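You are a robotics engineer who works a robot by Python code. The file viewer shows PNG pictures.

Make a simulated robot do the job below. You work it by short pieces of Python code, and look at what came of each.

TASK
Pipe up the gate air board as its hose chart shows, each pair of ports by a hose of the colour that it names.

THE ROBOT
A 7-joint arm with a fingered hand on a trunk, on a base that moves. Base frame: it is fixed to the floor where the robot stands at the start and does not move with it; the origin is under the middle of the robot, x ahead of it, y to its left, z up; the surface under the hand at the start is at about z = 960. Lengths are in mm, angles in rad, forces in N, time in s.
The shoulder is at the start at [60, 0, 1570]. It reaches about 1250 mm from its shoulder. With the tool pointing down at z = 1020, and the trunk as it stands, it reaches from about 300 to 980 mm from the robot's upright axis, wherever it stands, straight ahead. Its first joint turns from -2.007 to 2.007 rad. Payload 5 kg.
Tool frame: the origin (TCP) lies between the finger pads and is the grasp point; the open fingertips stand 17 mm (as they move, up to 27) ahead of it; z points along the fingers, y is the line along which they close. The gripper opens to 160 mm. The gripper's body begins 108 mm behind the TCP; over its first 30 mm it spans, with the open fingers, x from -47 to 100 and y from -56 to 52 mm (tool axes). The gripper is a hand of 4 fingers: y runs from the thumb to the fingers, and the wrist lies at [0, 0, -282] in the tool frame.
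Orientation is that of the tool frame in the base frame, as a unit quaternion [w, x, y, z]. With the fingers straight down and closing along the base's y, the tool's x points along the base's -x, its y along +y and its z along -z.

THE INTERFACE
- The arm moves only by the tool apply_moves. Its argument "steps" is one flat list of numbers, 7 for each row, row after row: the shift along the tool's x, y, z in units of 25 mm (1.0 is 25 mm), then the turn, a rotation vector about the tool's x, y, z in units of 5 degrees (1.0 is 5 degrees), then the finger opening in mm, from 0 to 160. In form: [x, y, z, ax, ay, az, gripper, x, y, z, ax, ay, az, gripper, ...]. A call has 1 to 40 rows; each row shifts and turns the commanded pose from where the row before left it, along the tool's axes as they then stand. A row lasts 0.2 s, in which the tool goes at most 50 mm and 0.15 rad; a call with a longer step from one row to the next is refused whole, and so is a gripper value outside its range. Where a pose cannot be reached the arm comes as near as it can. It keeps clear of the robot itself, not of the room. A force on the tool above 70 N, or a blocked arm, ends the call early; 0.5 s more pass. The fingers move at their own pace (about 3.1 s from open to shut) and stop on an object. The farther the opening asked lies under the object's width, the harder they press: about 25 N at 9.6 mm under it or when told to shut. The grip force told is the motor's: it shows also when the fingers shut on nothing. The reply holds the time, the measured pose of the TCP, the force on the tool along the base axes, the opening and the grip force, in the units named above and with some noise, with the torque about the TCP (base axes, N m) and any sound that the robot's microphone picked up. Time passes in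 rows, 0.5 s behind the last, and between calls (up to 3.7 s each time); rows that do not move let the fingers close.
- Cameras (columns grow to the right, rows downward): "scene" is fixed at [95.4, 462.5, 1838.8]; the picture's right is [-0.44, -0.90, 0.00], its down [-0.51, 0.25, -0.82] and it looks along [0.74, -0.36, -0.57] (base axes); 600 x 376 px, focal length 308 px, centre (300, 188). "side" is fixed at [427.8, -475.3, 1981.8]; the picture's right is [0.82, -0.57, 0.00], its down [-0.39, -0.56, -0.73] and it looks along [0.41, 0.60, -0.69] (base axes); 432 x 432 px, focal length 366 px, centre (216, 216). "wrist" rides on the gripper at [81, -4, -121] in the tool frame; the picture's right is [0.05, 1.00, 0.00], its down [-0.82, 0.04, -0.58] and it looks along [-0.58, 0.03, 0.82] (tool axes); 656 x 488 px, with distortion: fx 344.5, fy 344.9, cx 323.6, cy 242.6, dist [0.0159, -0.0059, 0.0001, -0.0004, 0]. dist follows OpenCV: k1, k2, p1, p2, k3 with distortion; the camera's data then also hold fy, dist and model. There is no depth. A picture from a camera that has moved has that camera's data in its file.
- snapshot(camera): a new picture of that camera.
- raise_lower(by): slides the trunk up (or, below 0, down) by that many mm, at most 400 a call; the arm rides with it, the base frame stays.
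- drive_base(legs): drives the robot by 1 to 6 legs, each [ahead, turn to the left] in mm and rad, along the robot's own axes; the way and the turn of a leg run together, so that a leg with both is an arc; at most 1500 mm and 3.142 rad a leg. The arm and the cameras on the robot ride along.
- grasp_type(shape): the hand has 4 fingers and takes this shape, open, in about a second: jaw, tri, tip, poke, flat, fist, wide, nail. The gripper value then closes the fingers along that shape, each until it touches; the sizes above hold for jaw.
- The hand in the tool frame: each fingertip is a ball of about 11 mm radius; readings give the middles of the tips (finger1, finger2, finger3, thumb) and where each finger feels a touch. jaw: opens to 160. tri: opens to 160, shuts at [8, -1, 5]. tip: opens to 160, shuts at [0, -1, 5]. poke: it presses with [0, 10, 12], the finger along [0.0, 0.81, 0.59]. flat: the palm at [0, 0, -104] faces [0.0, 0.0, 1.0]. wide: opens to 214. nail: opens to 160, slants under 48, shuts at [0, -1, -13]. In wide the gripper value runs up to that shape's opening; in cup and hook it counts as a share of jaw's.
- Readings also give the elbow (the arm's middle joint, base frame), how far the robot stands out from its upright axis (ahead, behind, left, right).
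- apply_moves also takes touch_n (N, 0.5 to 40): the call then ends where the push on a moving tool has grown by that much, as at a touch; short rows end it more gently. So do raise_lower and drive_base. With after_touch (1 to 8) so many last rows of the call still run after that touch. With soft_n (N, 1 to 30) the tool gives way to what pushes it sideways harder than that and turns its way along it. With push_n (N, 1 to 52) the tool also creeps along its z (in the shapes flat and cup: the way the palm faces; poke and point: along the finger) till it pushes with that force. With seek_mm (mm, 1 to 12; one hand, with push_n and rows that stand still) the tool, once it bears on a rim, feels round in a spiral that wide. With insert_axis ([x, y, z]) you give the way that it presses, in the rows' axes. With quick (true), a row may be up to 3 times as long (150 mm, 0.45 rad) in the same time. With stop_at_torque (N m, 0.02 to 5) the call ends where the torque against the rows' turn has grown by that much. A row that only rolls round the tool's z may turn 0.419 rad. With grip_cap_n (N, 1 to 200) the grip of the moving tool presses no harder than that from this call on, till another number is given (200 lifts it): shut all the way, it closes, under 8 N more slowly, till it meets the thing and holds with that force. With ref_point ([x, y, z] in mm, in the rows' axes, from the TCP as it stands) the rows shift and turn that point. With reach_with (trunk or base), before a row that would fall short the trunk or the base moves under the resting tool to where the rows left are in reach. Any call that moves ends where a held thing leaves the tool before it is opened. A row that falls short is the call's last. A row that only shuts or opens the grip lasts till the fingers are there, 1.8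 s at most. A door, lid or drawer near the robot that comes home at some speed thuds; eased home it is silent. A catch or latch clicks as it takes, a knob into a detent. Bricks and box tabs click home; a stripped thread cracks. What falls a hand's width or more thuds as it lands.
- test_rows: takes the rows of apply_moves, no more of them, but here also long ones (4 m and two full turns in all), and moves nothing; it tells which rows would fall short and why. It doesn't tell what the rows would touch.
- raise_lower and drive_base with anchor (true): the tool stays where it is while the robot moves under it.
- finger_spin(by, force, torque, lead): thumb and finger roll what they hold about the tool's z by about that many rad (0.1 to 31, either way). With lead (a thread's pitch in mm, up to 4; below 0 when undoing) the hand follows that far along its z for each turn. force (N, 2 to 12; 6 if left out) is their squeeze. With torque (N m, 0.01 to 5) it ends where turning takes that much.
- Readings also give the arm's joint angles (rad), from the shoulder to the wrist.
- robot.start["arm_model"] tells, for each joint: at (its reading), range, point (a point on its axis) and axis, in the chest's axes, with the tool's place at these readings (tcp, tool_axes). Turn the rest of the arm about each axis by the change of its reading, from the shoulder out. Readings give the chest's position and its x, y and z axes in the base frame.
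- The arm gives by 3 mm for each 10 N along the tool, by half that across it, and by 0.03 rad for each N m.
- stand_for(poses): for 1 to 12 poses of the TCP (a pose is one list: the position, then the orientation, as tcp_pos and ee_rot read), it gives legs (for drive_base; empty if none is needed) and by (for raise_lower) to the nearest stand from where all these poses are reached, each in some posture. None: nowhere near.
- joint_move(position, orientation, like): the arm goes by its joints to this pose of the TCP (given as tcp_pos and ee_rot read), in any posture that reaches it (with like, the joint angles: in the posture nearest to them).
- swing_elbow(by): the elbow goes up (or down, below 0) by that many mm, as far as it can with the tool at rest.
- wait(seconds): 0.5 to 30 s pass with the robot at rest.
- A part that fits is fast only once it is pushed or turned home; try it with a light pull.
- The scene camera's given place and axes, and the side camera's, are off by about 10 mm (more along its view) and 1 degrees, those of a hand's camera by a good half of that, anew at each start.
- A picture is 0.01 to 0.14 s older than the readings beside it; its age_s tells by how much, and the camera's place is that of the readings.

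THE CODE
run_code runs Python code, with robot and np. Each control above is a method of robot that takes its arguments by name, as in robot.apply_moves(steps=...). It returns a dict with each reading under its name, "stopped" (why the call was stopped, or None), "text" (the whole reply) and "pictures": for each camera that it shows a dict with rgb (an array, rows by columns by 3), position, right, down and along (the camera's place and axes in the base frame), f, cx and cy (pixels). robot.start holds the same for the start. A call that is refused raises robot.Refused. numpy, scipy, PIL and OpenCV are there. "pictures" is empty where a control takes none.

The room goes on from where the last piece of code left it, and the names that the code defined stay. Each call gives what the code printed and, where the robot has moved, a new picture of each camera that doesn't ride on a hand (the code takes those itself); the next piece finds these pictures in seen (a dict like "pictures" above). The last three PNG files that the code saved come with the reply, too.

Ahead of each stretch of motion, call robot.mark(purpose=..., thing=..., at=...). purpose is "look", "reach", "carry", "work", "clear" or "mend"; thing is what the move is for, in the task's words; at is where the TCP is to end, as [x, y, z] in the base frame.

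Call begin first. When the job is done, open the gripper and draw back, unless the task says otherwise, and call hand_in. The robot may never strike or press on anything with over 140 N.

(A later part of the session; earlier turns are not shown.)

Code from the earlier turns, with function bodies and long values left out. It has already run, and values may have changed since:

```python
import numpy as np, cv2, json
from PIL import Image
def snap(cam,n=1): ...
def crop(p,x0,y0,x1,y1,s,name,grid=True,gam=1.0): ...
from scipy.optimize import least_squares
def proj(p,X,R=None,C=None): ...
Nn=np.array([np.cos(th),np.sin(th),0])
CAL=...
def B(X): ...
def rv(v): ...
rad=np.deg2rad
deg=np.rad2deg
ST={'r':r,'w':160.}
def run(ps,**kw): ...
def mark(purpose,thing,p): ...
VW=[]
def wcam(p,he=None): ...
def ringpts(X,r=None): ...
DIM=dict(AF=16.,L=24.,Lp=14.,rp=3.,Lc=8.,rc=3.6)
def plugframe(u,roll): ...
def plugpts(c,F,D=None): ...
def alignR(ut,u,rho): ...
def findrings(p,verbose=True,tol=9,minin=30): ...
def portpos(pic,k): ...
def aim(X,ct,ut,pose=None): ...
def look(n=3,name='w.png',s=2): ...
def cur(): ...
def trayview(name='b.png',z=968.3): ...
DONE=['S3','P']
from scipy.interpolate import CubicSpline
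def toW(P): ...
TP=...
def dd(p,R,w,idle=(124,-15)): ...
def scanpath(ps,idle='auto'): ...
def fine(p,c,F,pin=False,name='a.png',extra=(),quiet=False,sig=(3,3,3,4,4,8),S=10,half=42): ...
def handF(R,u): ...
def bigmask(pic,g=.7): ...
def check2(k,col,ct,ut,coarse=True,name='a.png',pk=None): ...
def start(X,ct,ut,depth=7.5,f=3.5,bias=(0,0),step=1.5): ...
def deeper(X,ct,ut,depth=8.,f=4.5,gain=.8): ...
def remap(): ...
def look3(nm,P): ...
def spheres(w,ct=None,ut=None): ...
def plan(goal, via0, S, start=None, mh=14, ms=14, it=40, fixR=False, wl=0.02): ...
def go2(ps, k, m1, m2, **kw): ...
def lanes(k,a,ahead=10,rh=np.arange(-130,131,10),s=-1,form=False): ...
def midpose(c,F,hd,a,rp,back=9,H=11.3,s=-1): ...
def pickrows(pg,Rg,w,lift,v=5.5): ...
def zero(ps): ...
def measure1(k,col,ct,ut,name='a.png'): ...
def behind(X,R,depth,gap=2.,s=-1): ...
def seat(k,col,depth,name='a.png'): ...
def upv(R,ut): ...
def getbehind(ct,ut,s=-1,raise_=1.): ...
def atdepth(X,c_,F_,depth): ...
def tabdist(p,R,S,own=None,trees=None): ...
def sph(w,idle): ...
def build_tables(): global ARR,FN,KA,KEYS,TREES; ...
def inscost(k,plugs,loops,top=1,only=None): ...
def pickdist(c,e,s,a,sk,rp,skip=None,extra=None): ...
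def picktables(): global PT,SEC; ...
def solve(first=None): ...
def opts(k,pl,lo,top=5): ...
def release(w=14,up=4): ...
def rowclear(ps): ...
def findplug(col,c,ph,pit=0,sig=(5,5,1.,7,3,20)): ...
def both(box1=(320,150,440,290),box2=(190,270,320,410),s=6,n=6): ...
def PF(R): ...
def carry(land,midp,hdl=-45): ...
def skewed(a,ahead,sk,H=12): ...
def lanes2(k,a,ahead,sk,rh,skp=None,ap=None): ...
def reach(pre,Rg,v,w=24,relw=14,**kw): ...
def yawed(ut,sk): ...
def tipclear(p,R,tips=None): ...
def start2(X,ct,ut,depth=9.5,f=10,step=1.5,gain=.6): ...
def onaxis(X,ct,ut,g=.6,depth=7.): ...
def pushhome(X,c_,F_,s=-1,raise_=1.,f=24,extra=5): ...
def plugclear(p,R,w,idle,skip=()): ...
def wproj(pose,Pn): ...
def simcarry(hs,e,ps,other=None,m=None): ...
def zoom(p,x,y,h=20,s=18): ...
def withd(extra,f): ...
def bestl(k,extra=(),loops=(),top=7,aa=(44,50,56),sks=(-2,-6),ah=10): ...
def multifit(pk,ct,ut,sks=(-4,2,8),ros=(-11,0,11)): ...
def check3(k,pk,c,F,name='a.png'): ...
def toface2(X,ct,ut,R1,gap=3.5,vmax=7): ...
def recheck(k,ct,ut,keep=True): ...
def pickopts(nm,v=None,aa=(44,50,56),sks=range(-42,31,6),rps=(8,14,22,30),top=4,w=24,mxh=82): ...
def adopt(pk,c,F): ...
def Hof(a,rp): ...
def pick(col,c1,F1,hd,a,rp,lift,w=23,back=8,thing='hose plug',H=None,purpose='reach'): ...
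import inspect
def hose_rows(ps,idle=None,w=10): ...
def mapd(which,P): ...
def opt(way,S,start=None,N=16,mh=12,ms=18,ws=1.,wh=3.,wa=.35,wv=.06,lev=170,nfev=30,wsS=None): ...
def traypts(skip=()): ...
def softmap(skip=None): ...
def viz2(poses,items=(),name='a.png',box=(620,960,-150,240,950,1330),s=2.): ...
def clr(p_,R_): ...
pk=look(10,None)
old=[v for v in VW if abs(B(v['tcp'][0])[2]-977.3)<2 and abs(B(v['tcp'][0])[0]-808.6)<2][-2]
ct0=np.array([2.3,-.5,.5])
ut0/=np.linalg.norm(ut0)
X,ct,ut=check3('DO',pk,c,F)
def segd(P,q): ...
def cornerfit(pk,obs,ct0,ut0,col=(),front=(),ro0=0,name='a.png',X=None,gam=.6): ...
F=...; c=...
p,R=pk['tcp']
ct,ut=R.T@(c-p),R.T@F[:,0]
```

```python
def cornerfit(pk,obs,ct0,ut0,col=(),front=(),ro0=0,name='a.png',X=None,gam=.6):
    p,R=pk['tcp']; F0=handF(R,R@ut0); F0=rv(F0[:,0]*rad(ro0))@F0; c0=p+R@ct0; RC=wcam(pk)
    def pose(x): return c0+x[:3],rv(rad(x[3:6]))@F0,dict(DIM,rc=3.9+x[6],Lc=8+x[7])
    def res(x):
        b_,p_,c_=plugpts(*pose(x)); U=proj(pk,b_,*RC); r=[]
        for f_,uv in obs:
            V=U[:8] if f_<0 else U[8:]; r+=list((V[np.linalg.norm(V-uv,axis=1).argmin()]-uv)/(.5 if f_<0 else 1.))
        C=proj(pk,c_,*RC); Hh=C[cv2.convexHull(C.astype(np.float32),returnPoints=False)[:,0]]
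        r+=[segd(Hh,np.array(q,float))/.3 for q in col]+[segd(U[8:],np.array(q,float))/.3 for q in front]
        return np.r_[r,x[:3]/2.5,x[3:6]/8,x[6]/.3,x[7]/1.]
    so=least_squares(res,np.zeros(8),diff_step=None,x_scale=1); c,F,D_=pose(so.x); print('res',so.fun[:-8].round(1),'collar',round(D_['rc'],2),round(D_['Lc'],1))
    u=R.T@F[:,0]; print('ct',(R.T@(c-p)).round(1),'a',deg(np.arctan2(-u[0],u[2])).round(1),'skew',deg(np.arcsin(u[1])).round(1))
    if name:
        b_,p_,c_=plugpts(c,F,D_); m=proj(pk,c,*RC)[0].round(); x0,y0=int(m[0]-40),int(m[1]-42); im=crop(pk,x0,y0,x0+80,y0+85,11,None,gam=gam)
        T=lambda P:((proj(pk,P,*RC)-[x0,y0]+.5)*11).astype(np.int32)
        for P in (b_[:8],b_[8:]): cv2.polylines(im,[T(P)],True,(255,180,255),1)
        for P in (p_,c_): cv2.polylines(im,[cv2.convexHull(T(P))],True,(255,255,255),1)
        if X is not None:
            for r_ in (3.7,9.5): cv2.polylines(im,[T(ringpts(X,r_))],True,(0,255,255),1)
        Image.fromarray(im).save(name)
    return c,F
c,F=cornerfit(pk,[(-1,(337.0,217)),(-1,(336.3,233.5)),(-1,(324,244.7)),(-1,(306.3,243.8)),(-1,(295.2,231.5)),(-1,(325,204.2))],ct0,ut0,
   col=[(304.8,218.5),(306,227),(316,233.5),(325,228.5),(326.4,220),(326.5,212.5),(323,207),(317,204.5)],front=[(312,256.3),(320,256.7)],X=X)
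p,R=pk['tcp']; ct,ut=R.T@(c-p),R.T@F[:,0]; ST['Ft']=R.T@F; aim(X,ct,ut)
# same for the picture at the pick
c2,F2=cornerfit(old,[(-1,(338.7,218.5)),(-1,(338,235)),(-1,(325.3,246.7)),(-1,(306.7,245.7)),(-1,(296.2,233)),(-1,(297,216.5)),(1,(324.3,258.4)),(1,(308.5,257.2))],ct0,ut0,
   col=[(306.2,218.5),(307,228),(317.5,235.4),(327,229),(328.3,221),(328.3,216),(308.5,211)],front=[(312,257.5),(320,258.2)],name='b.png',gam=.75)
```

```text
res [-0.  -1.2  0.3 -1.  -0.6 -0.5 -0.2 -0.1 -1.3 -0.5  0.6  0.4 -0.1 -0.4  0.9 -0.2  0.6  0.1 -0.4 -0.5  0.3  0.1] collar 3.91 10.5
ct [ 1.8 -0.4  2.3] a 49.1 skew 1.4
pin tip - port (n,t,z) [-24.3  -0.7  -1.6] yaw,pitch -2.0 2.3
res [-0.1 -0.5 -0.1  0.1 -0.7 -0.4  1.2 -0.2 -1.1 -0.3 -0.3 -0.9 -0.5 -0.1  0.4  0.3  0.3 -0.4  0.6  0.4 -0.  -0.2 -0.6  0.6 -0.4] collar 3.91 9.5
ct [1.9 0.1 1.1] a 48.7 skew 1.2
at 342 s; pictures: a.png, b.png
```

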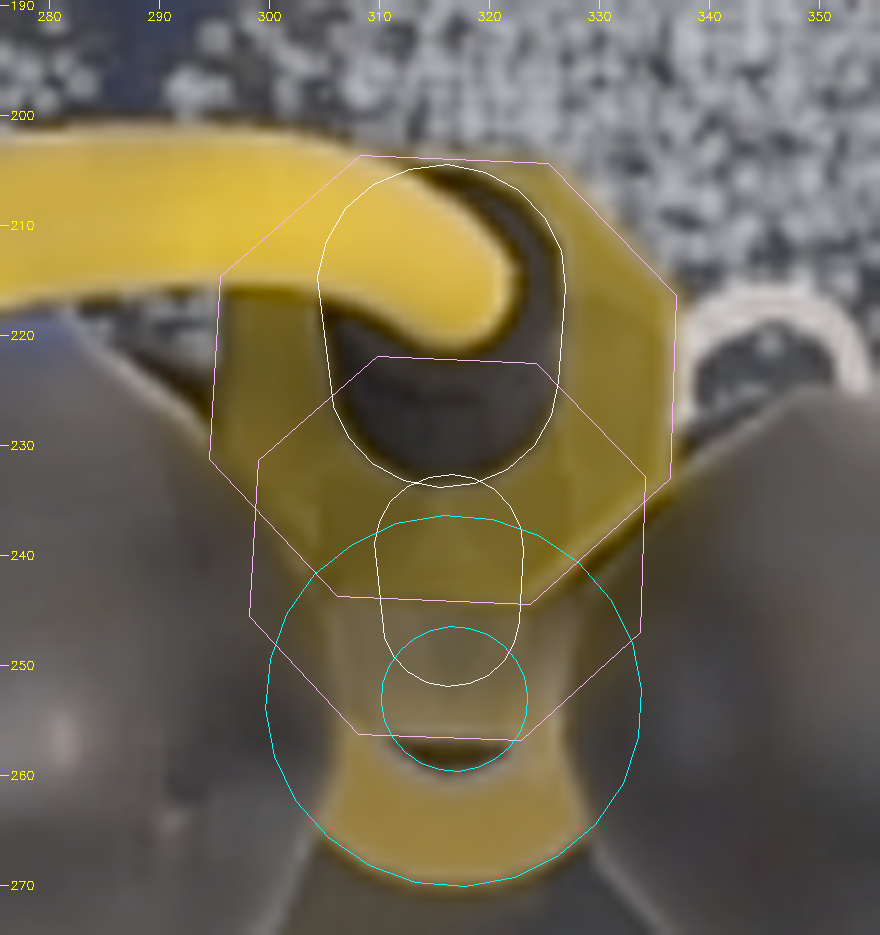

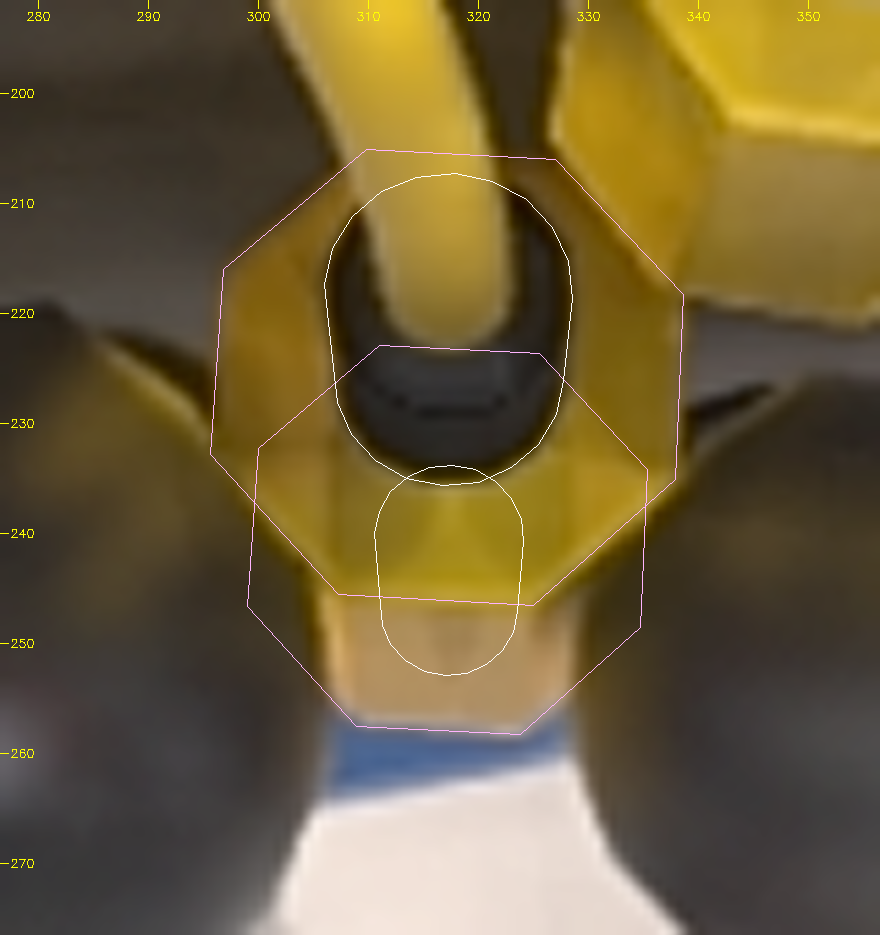

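```python
for rho in (108,110,112,114):
    R1=alignR(yawed(ut,0.5),Nn,rho); q=X+Nn*9.3-R1@(ct+ut*26.4); print(rho,dd(q,R1,10,None),tipclear(q,R1), dd(q,R1,10)[0])
R1=alignR(yawed(ut,.5),Nn,111)
toface2(X,ct,ut,R1,gap=3.5)
pk=look(8,None); findrings(pk,False); X=portpos(pk,'DO'); aim(X,ct,ut)
p,R=pk['tcp']; b_,p_,c_=plugpts(p+R@ct,R@ST['Ft'],dict(DIM,rc=3.9,Lc=10))
def drawheld(pk,ct,Ft,X,name='a.png',gam=.6):
    p,R=pk['tcp']; RC=wcam(pk); c=p+R@ct; b_,p_,c_=plugpts(c,R@Ft,dict(DIM,rc=3.9,Lc=10)); m=proj(pk,c,*RC)[0].round(); x0,y0=int(m[0]-40),int(m[1]-42); im=crop(pk,x0,y0,x0+80,y0+85,11,None,gam=gam)
    T=lambda P:((proj(pk,P,*RC)-[x0,y0]+.5)*11).astype(np.int32)
    for P in (b_[:8],b_[8:]): cv2.polylines(im,[T(P)],True,(255,180,255),1)
    for P in (p_,c_): cv2.polylines(im,[cv2.convexHull(T(P))],True,(255,255,255),1)
    for r_ in (3.7,9.5): cv2.polylines(im,[T(ringpts(X,r_))],True,(0,255,255),1)
    Image.fromarray(im).save(name)
drawheld(pk,ct,ST['Ft'],X)
```

```text
108 ([(8, 'f3', 'UP'), (9, 'nails', 'DOWN')], [(-14, 'body', 'XL'), (20, 'th', 'SD')]) [(27.9, 'UP', array([ 888.,   80., 1318.])), (11.9, 'UP', array([ 936.,   46., 1303.]))] [(9, 'nails', 'DOWN'), (16, 'f3', 'MAIN')]
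110 ([(9, 'nails', 'DOWN'), (12, 'f3', 'UP')], [(-17, 'body', 'XL'), (18, 'th', 'SD')]) [(27.9, 'UP', array([ 888.,   77., 1318.])), (15.4, 'UP', array([ 936.,   43., 1301.]))] [(9, 'nails', 'DOWN'), (14, 'f3', 'MAIN')]
112 ([(9, 'nails', 'DOWN'), (14, 'f3', 'plugX')], [(-17, 'wrist', 'XL'), (16, 'th', 'SD')]) [(27.9, 'UP', array([ 888.,   73., 1317.])), (18.9, 'UP', array([ 936.,   39., 1299.]))] [(9, 'nails', 'DOWN'), (11, 'f3', 'MAIN')]
114 ([(9, 'nails', 'DOWN'), (12, 'f3', 'plugX')], [(-20, 'wrist', 'XL'), (14, 'th', 'SD')]) [(27.9, 'UP', array([ 888.,   69., 1316.])), (22.3, 'UP', array([ 936.,   37., 1297.]))] [(9, 'f3', 'MAIN'), (9, 'nails', 'DOWN')]
t 343.2 stop None ntz [ 898.4   97.2 1214.6] F [-0.5  0.4 -0.1] M [0.01, -0.02, -0.02] w 5.2 gf 7.4 q [0.007, 1.11, 0.147, 1.7, -0.993, -1.553, 0.468]
    fingertips: [[29.6, 94.2, 5.3], [0.6, 13.5, -10.9], [-29.8, 108.6, -1.3], [0.0, -16.6, -13.2]] | touch: [-, [3.6, 7.1, -2.7], -, [3.6, -7.8, -1.9]] | joints allow a turn about the tool's z of: [2.618, -4.538]
port DO [ 927.3  100.3 1214. ] shift [ 0.3  1.9 -0.1] ['UI', 'UO', 'S1']
pin tip - port (n,t,z) [-4.3 -1.3  0.4] yaw,pitch -0.6 0.8
at 343 s; pictures: scene, side, a.png
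```

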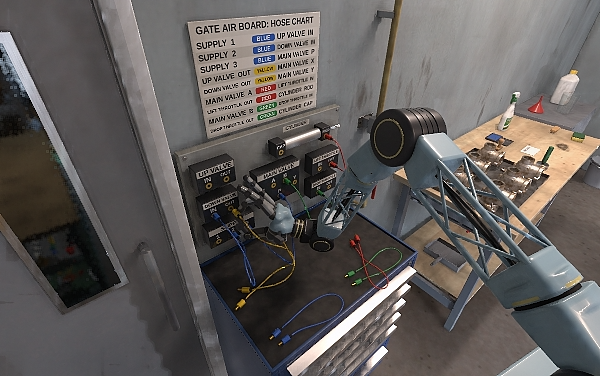

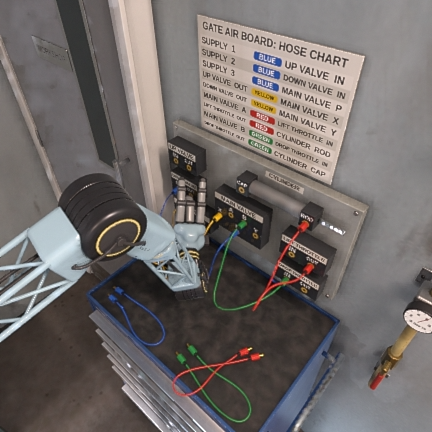

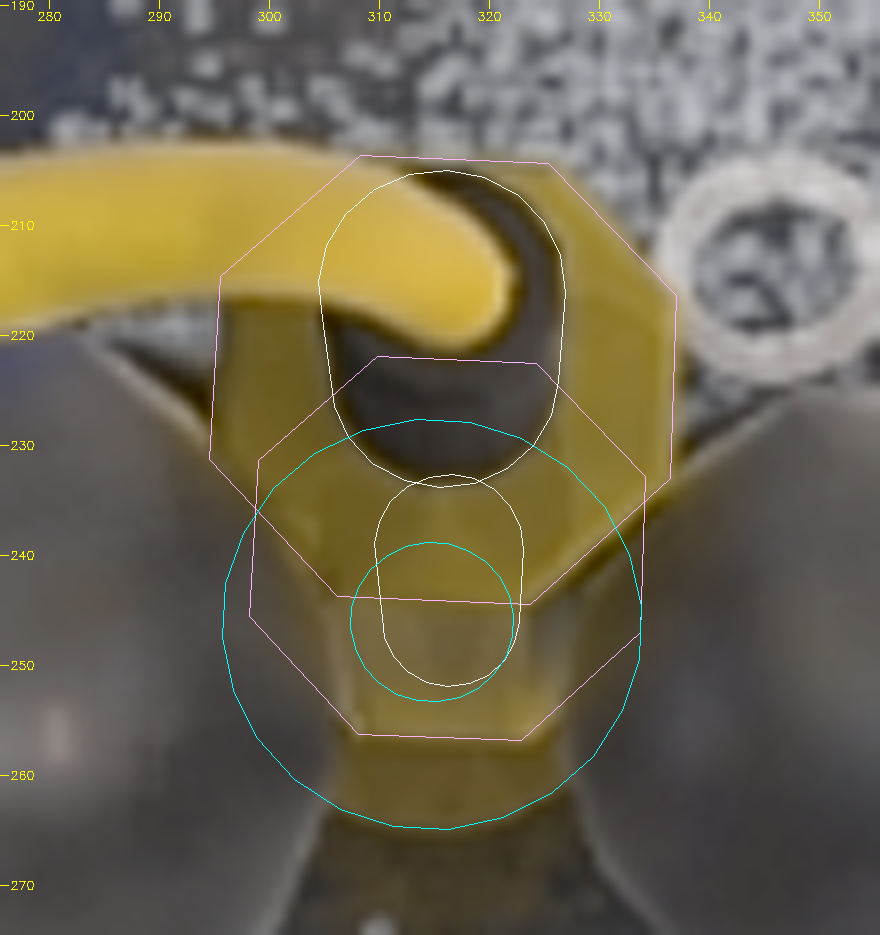

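```python
mark('work','yellow hose plug into DOWN VALVE OUT',cur()[0]+Nn*20)
dep=start2(X,ct,ut,depth=9.3)
pk=look(8,None); findrings(pk,False); X=portpos(pk,'DO'); aim(X,ct,ut); drawheld(pk,ct,ST['Ft'],X)
```

```text
t 345.9 stop None ntz [ 908.8   96.4 1213.8] F [-2.9  0.1 -2.3] M [0.03, 0.06, -0.01] w 5.7 gf 17.1 q [0.002, 1.121, 0.15, 1.665, -0.99, -1.534, 0.485]
    fingertips: [[29.6, 94.2, 5.3], [0.6, 13.5, -10.9], [-29.8, 108.6, -1.3], [0.0, -16.6, -13.2]] | touch: [-, [4.0, 7.2, -1.8], -, [4.1, -7.9, -1.8]] | joints allow a turn about the tool's z of: [2.618, -4.538]
depth about 8.1
port DO [ 927.7   99.4 1213.3] shift [ 0.6  1.  -0.8] ['UI', 'UO', 'S1']
pin tip - port (n,t,z) [ 8.5  0.3 -0.3] yaw,pitch -0.7 0.9
at 346 s; pictures: scene, side, a.png
```

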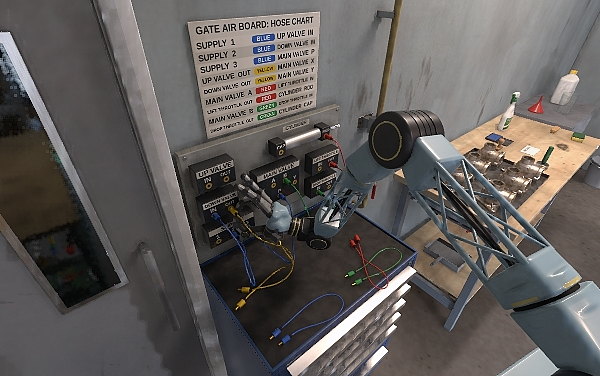

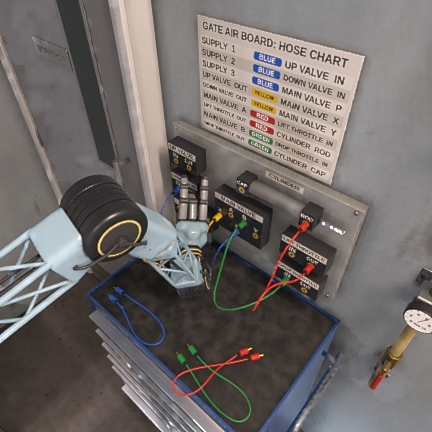

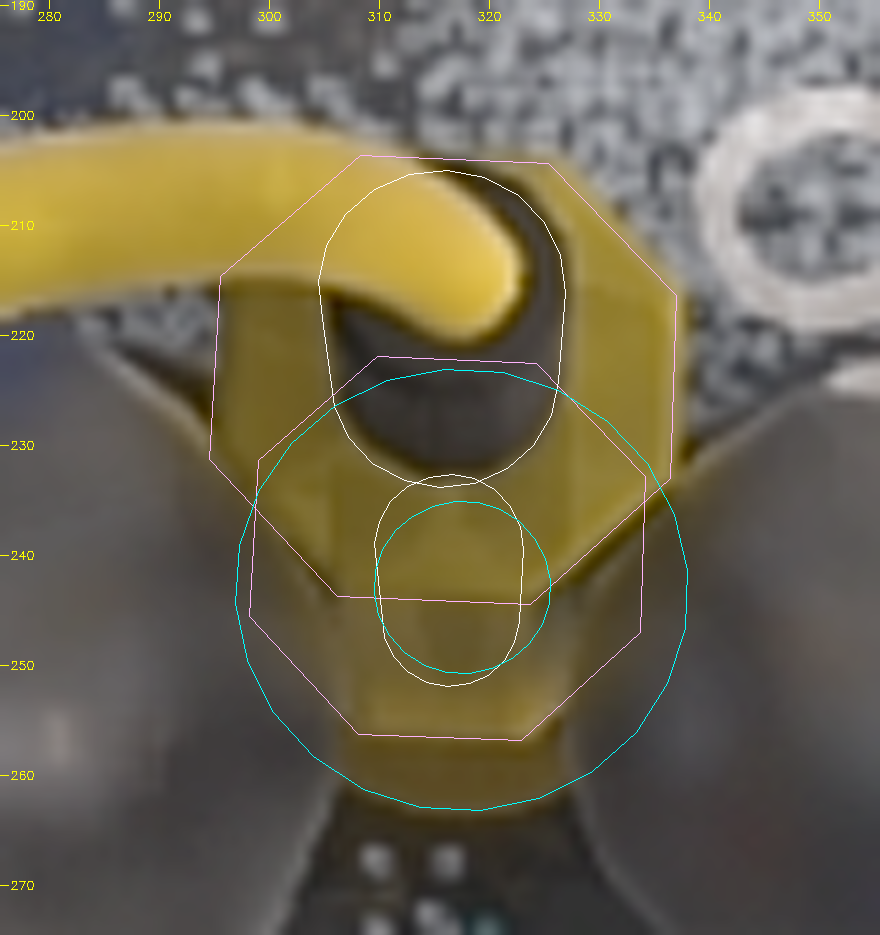

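```python
gb=getbehind(ct,ut); print(scanpath(gb))
run(gb,grip_cap_n=17)
X,c_,F_=seat('DO','yellow',6.8); look(3,'w.png');
```

```text
shift [-21.    6.1   2.6]
[(-14, 'body', 'XL', 0), (11, 'nails', 'DOWN', 0), (13, 'th', 'SD', 2), (16, 'f3', 'MAIN', 0), (23, 'th', 'plugS2', 2)]
t 348.6 stop None ntz [ 888.9  104.1 1216.6] F [-0.1 -0.5 -0.5] M [-0.01, -0.01, 0.0] w 5.3 gf 0.1 q [0.002, 1.1, 0.154, 1.726, -0.986, -1.555, 0.45]
    fingertips: [[30.4, 123.2, -13.4], [0.0, 12.9, -12.0], [-29.8, 124.9, -15.2], [-0.5, -15.6, -14.0]] | joints allow a turn about the tool's z of: [2.618, -4.538]
port DO [ 928.    98.8 1214.9] shift [0.9 0.4 0.7] ['UI', 'UO', 'S1']
Traceback (most recent call last):
  File "code42", line 60, in fit3
    X=x0+rng.normal(size=(n0,6))*sig*.8; X[0]=x0; sc=np.array([score(x,2.5) for x in X]); out=[]
                                                               ~~~~~^^^^^^^
  File "code42", line 40, in score
    s=np.arange(-rg,rg+.1,.5); e=estr(p,col,q[:,None]+n[:,None]*s[None,:,None],n[:,None],ty[:,None]).max(1)
                                 ~~~~^^^^^^^^^^^^^^^^^^^^^^^^^^^^^^^^^^^^^^^^^^^^^^^^^^^^^^^^^^^^^^^
  File "code42", line 27, in estr
    Gd,sc,br=prep(p,col); sh=q.shape[:-1]; x=q[...,0].ravel();y=q[...,1].ravel(); nx=np.broadcast_to(n[...,0],sh).ravel();ny=np.broadcast_to(n[...,1],sh).ravel(); t=np.broadcast_to(ty,sh).ravel()
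             ~~~~^^^^^^^
  File "code42", line 6, in prep
    sc={'R':R_-(G_+B_)/2-4,'G':(G_-(R_+B_)/2)*1.5,'B':B_-R_,'Y':(R_+G_)/2-B_-4}[col]; br=R_*.6+G_*.4-B_-3
       ~~~~~~~~~~~~~~~~~~~~~~~~~~~~~~~~~~~~~~~~~~~~~~~~~~~~~~~~~~~~~~~~~~~~~~~~^^^^^
KeyError: 'yellow'
at 349 s; pictures: scene, side, w.png
```

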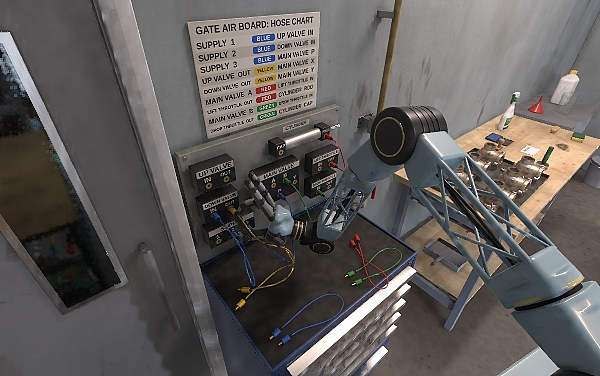

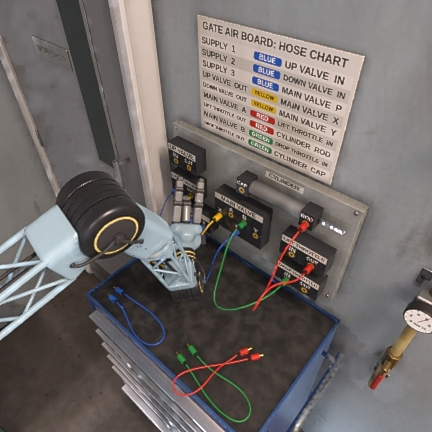

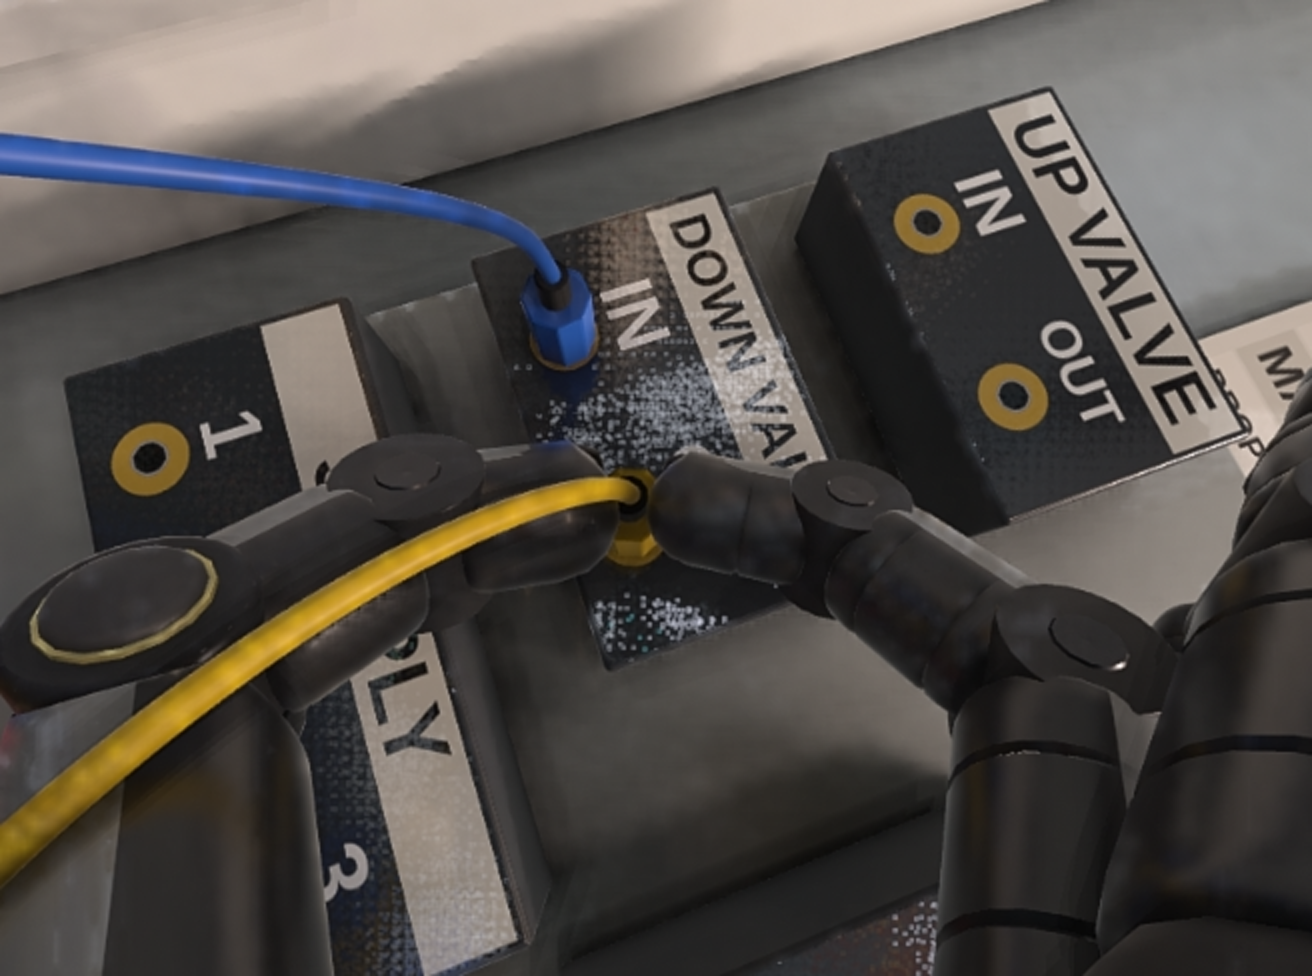

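```python
X,c_,F_=seat('DO','Y',6.8)
```

```text
port DO [ 928.    98.8 1214.9] shift [0.9 0.4 0.7] ['UI', 'UO', 'S1']
fine plug [ 908.5   97.5 1214.1] phi,pitch,roll [-6.3  0.6 24.4] n 50 med 0.17 sd [0.7 0.3 0.1 0.2 0.2 0.6]
tip-port [ 6.8 -4.2 -0.5] back face in tool [-7.7 -0.7  1.3] pinch y 0.1
at 349 s; pictures: w.png, a.png
```

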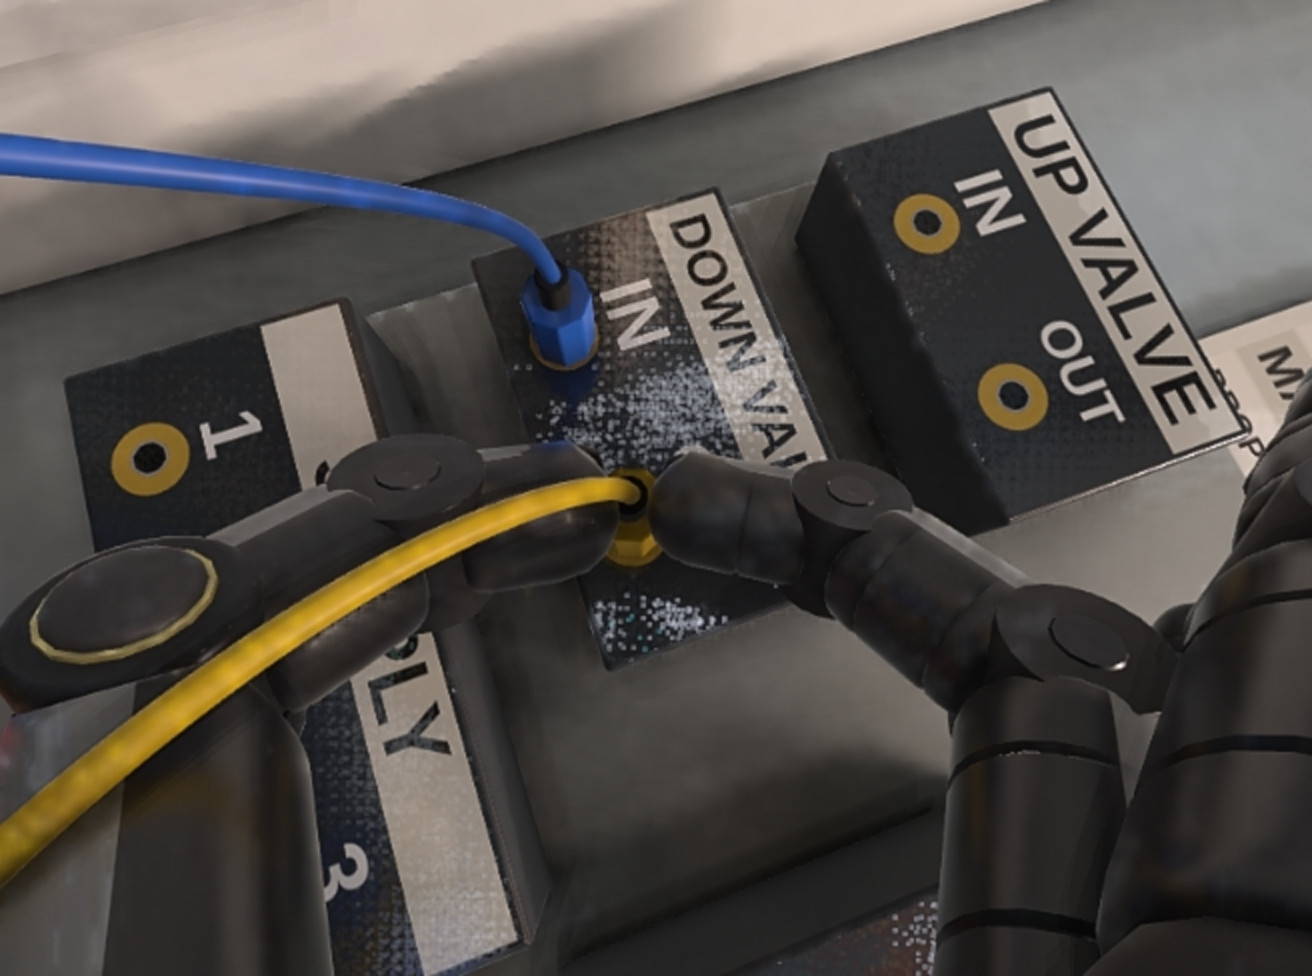

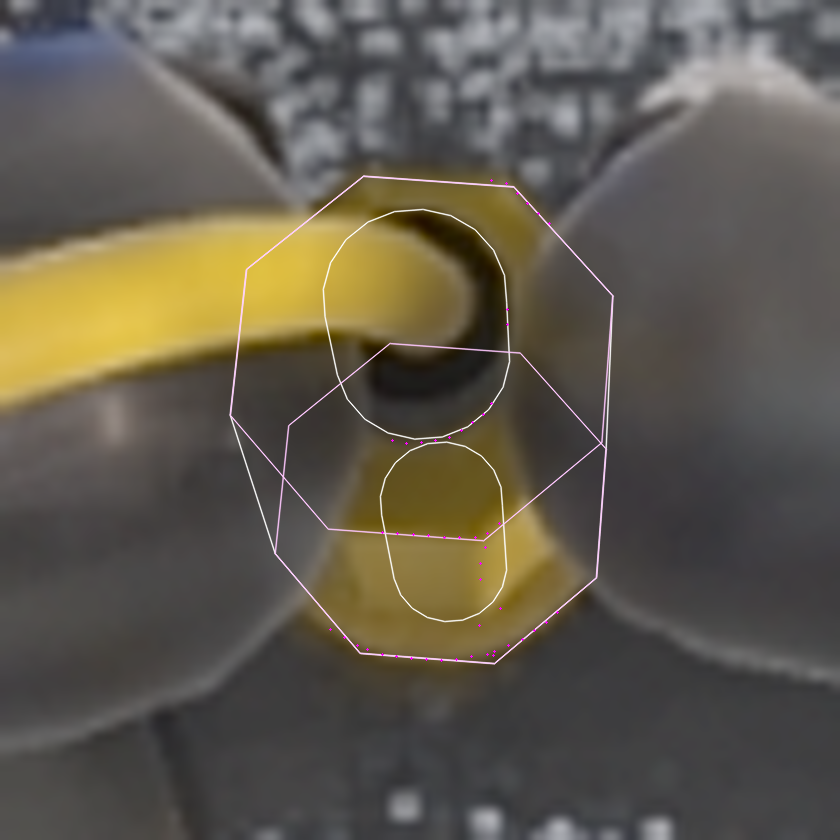

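```python
back=c_-F_[:,0]*12; u_=(X+Nn*3-back); u_/=np.linalg.norm(u_); F2=plugframe(u_,0); c2=back+u_*12; print(B(back-X).round(1))
c2=atdepth(X,c2,F2,6.8); print(B(c2-u_*12-X).round(1))
ok=pushhome(X,c2,F2); print(ok, [l for l in ST['r']['text'].split('\n') if 'heard' in l or 'sound' in l]); look(3,'w.png');
```

```text
[-31.4   0.   -0.9]
[-31.6  -0.   -1. ]
gap 0.7 side [-0.  -0.2 -0.8] axis [ 0.  -0.2  0.2] push 13.1
t 351.0 stop None ntz [ 900.2  102.7 1217. ] F [-10.1   0.5  -1.9] M [-0.02, 0.09, -0.03] w 6.7 gf 0.1 q [0.0, 1.108, 0.155, 1.696, -0.986, -1.539, 0.468]
    fingertips: [[30.4, 123.2, -13.4], [-0.4, 13.8, -12.1], [-29.8, 124.9, -15.2], [-0.1, -14.4, -13.7]] | touch: [-, -, -, [-6.7, -7.1, -2.4]] | joints allow a turn about the tool's z of: [2.618, -4.538] | heard: snap
True ['heard: snap']
at 351 s; pictures: scene, side, w.png
```

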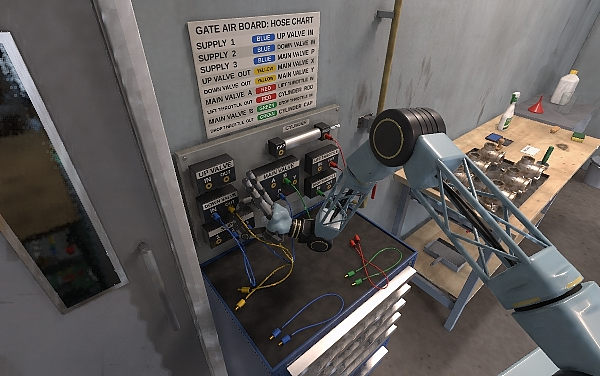

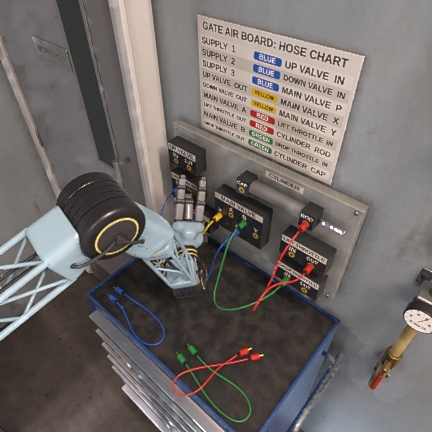

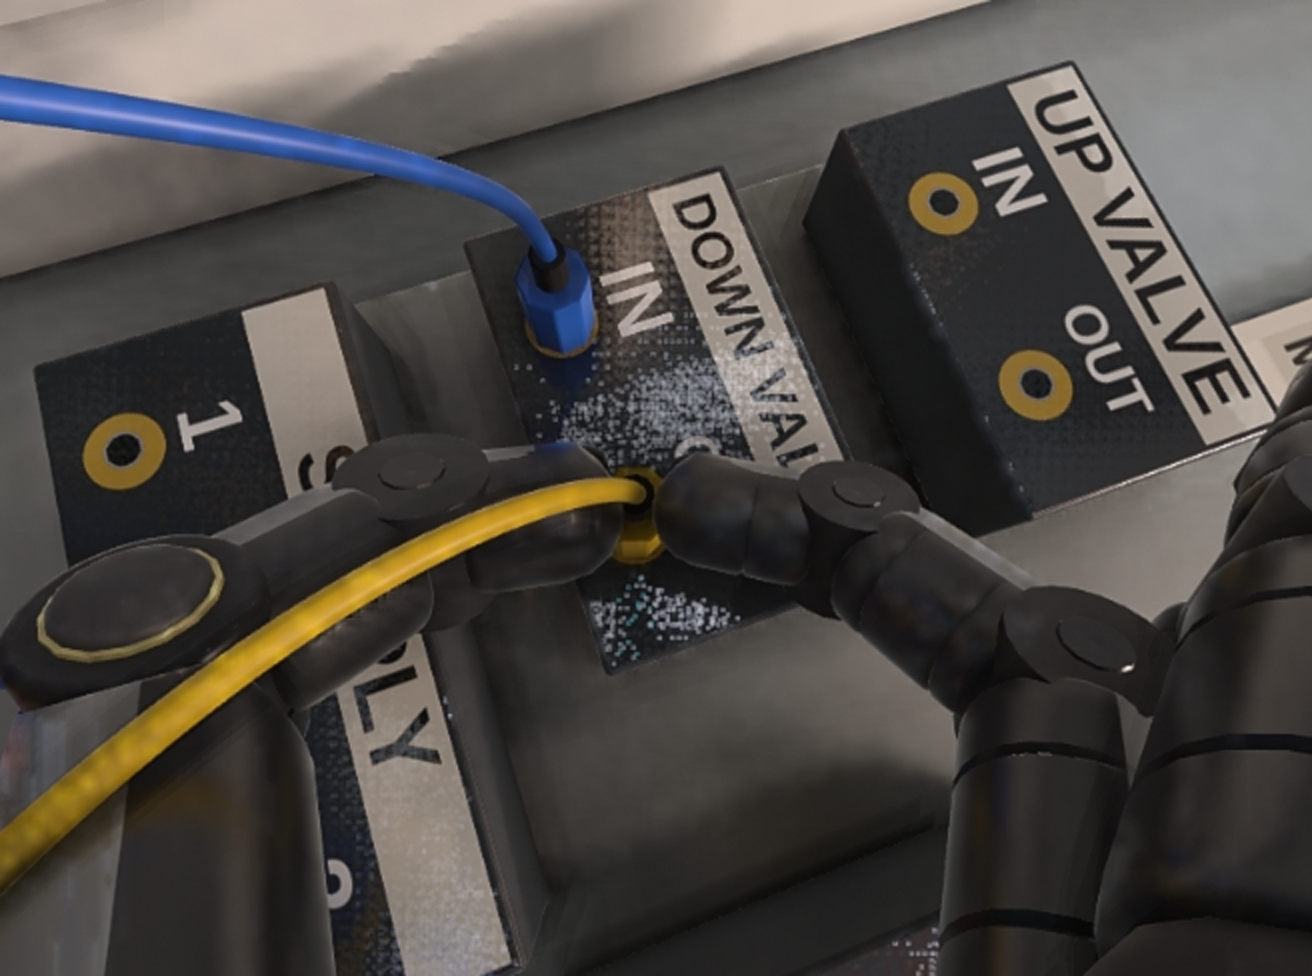

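```python
DONE.append('DO'); TP.pop('Y1a')
pc=snap('scene',10); pd_=snap('side',10)
crop(pc,205,195,335,325,8,'a.png',gam=.8); crop(pd_,140,200,240,320,8,'c.png',gam=.8)
trayview('b.png')
```

```text
at 351 s; pictures: a.png, c.png, b.png
```

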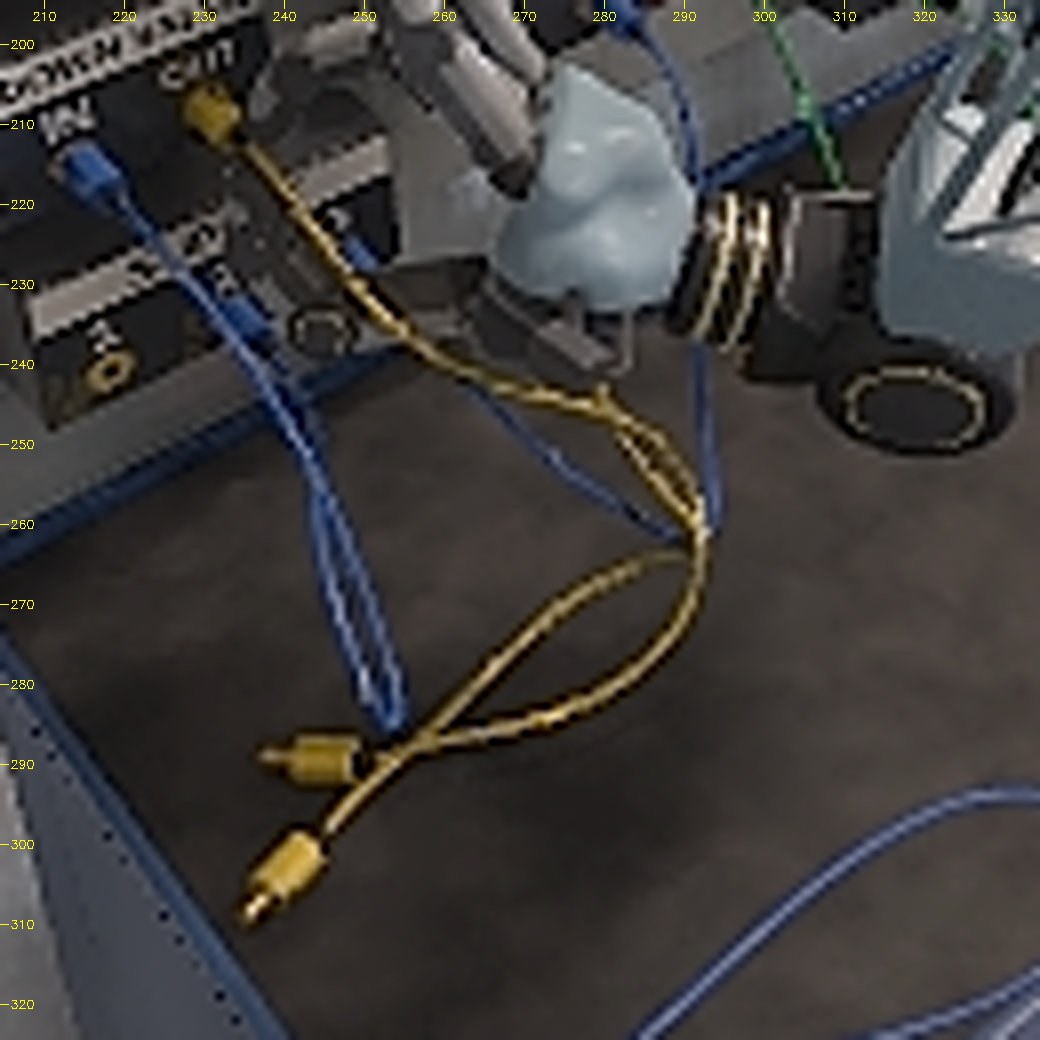

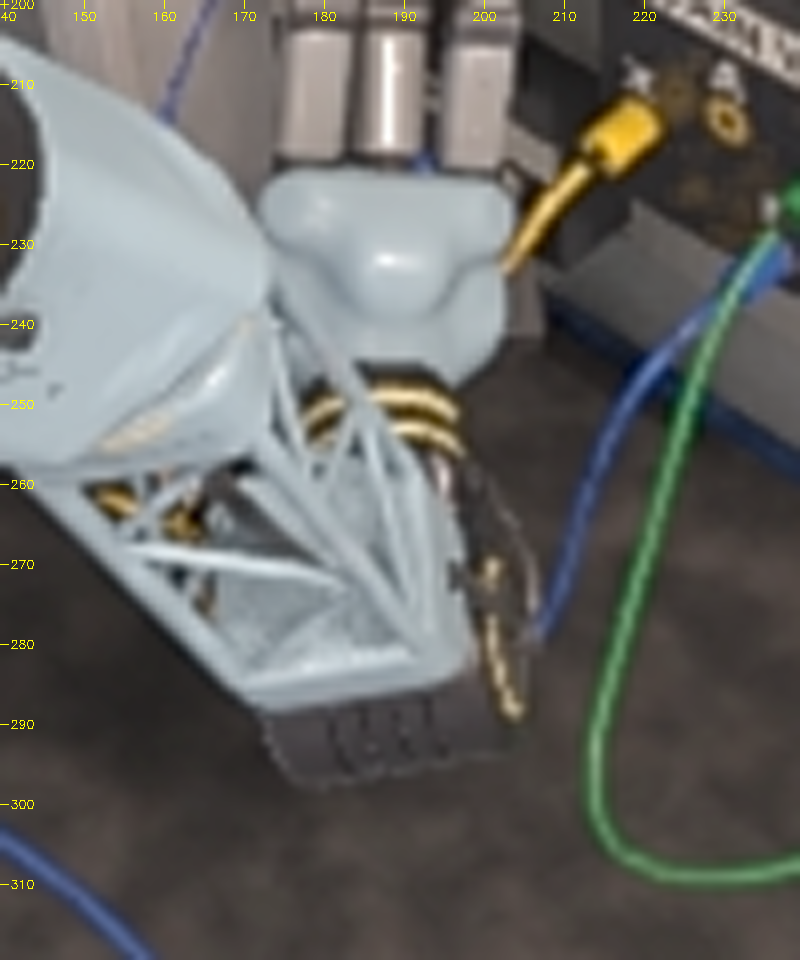

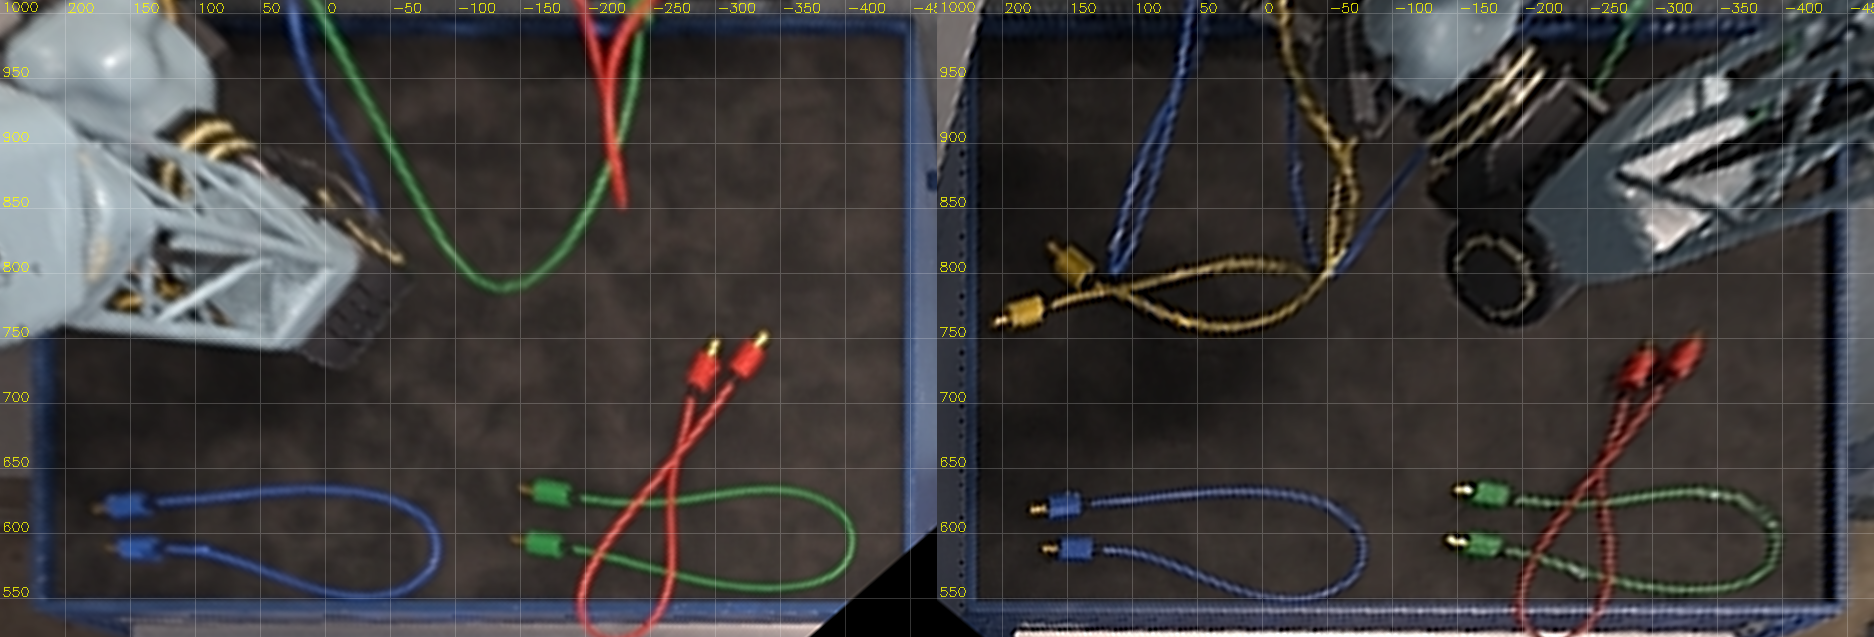

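```python
pk=look(4,None)
X0=np.array([[895,98.4,1214],[860,97,1205],[825,90,1175],[795,70,1135],[775,40,1100],[765,5,1075]],float)
wp=np.array([(310,245),(290,245.5),(265,250),(240,259),(210,274),(180,291),(140,318),(100,348),(50,389),(5,429)],float)
sp=np.array([(236,213.5),(241,221),(247,228),(253,234.5),(260,240),(268,243),(277,244.8)],float)
def fitfree(X0,views,K=9,ws=8):
    s0=np.linspace(0,len(X0)-1,K); C0=CubicSpline(np.arange(len(X0)),X0)(s0)
    def cv_(x): C=C0.copy(); C[1:]+=x.reshape(-1,3); return CubicSpline(s0,C)(np.linspace(0,len(X0)-1,240))
    def res(x):
        X=cv_(x); r=[]
        for p,RC,o,sg in views:
            U=proj(p,toW(X),*RC); d=np.linalg.norm(o[:,None]-U[None],axis=2); i=np.clip(d.argmin(1),1,238); t=U[i+1]-U[i-1]; t/=np.linalg.norm(t,axis=1)[:,None]+1e-9; e=o-U[i]; r.append((e[:,0]*t[:,1]-e[:,1]*t[:,0])/sg)
        D=np.vstack([np.zeros(3),x.reshape(-1,3)]); return np.r_[np.concatenate(r),np.diff(D,2,axis=0).ravel()/ws,x/40]
    so=least_squares(res,np.zeros(3*(K-1)),x_scale=5); X=cv_(so.x); print('res',np.abs(so.fun[:sum(len(v[2]) for v in views)]).mean().round(2)); return X[::4]
DL=fitfree(X0,[(pk,wcam(pk),wp,1.5),(pc,CAL['scene'],sp,.4)]); print(DL[::6].round())
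p,R=cur(); viz2([(p,R,6,(124,-15))],[('DL',DL)],s=1.6,name='b.png')
print(B(CAL['scene'][1]).round(),B(CAL['side'][1]).round())
```

```text
res 0.26
[[ 895.   98. 1214.]
 [ 881.   99. 1211.]
 [ 865.   98. 1201.]
 [ 850.   94. 1187.]
 [ 837.   86. 1170.]
 [ 829.   75. 1150.]
 [ 819.   61. 1130.]
 [ 810.   44. 1115.]
 [ 802.   26. 1104.]
 [ 795.    8. 1093.]]
[ 207.  420. 1832.] [ 301. -562. 1980.]
at 351 s; pictures: b.png
```

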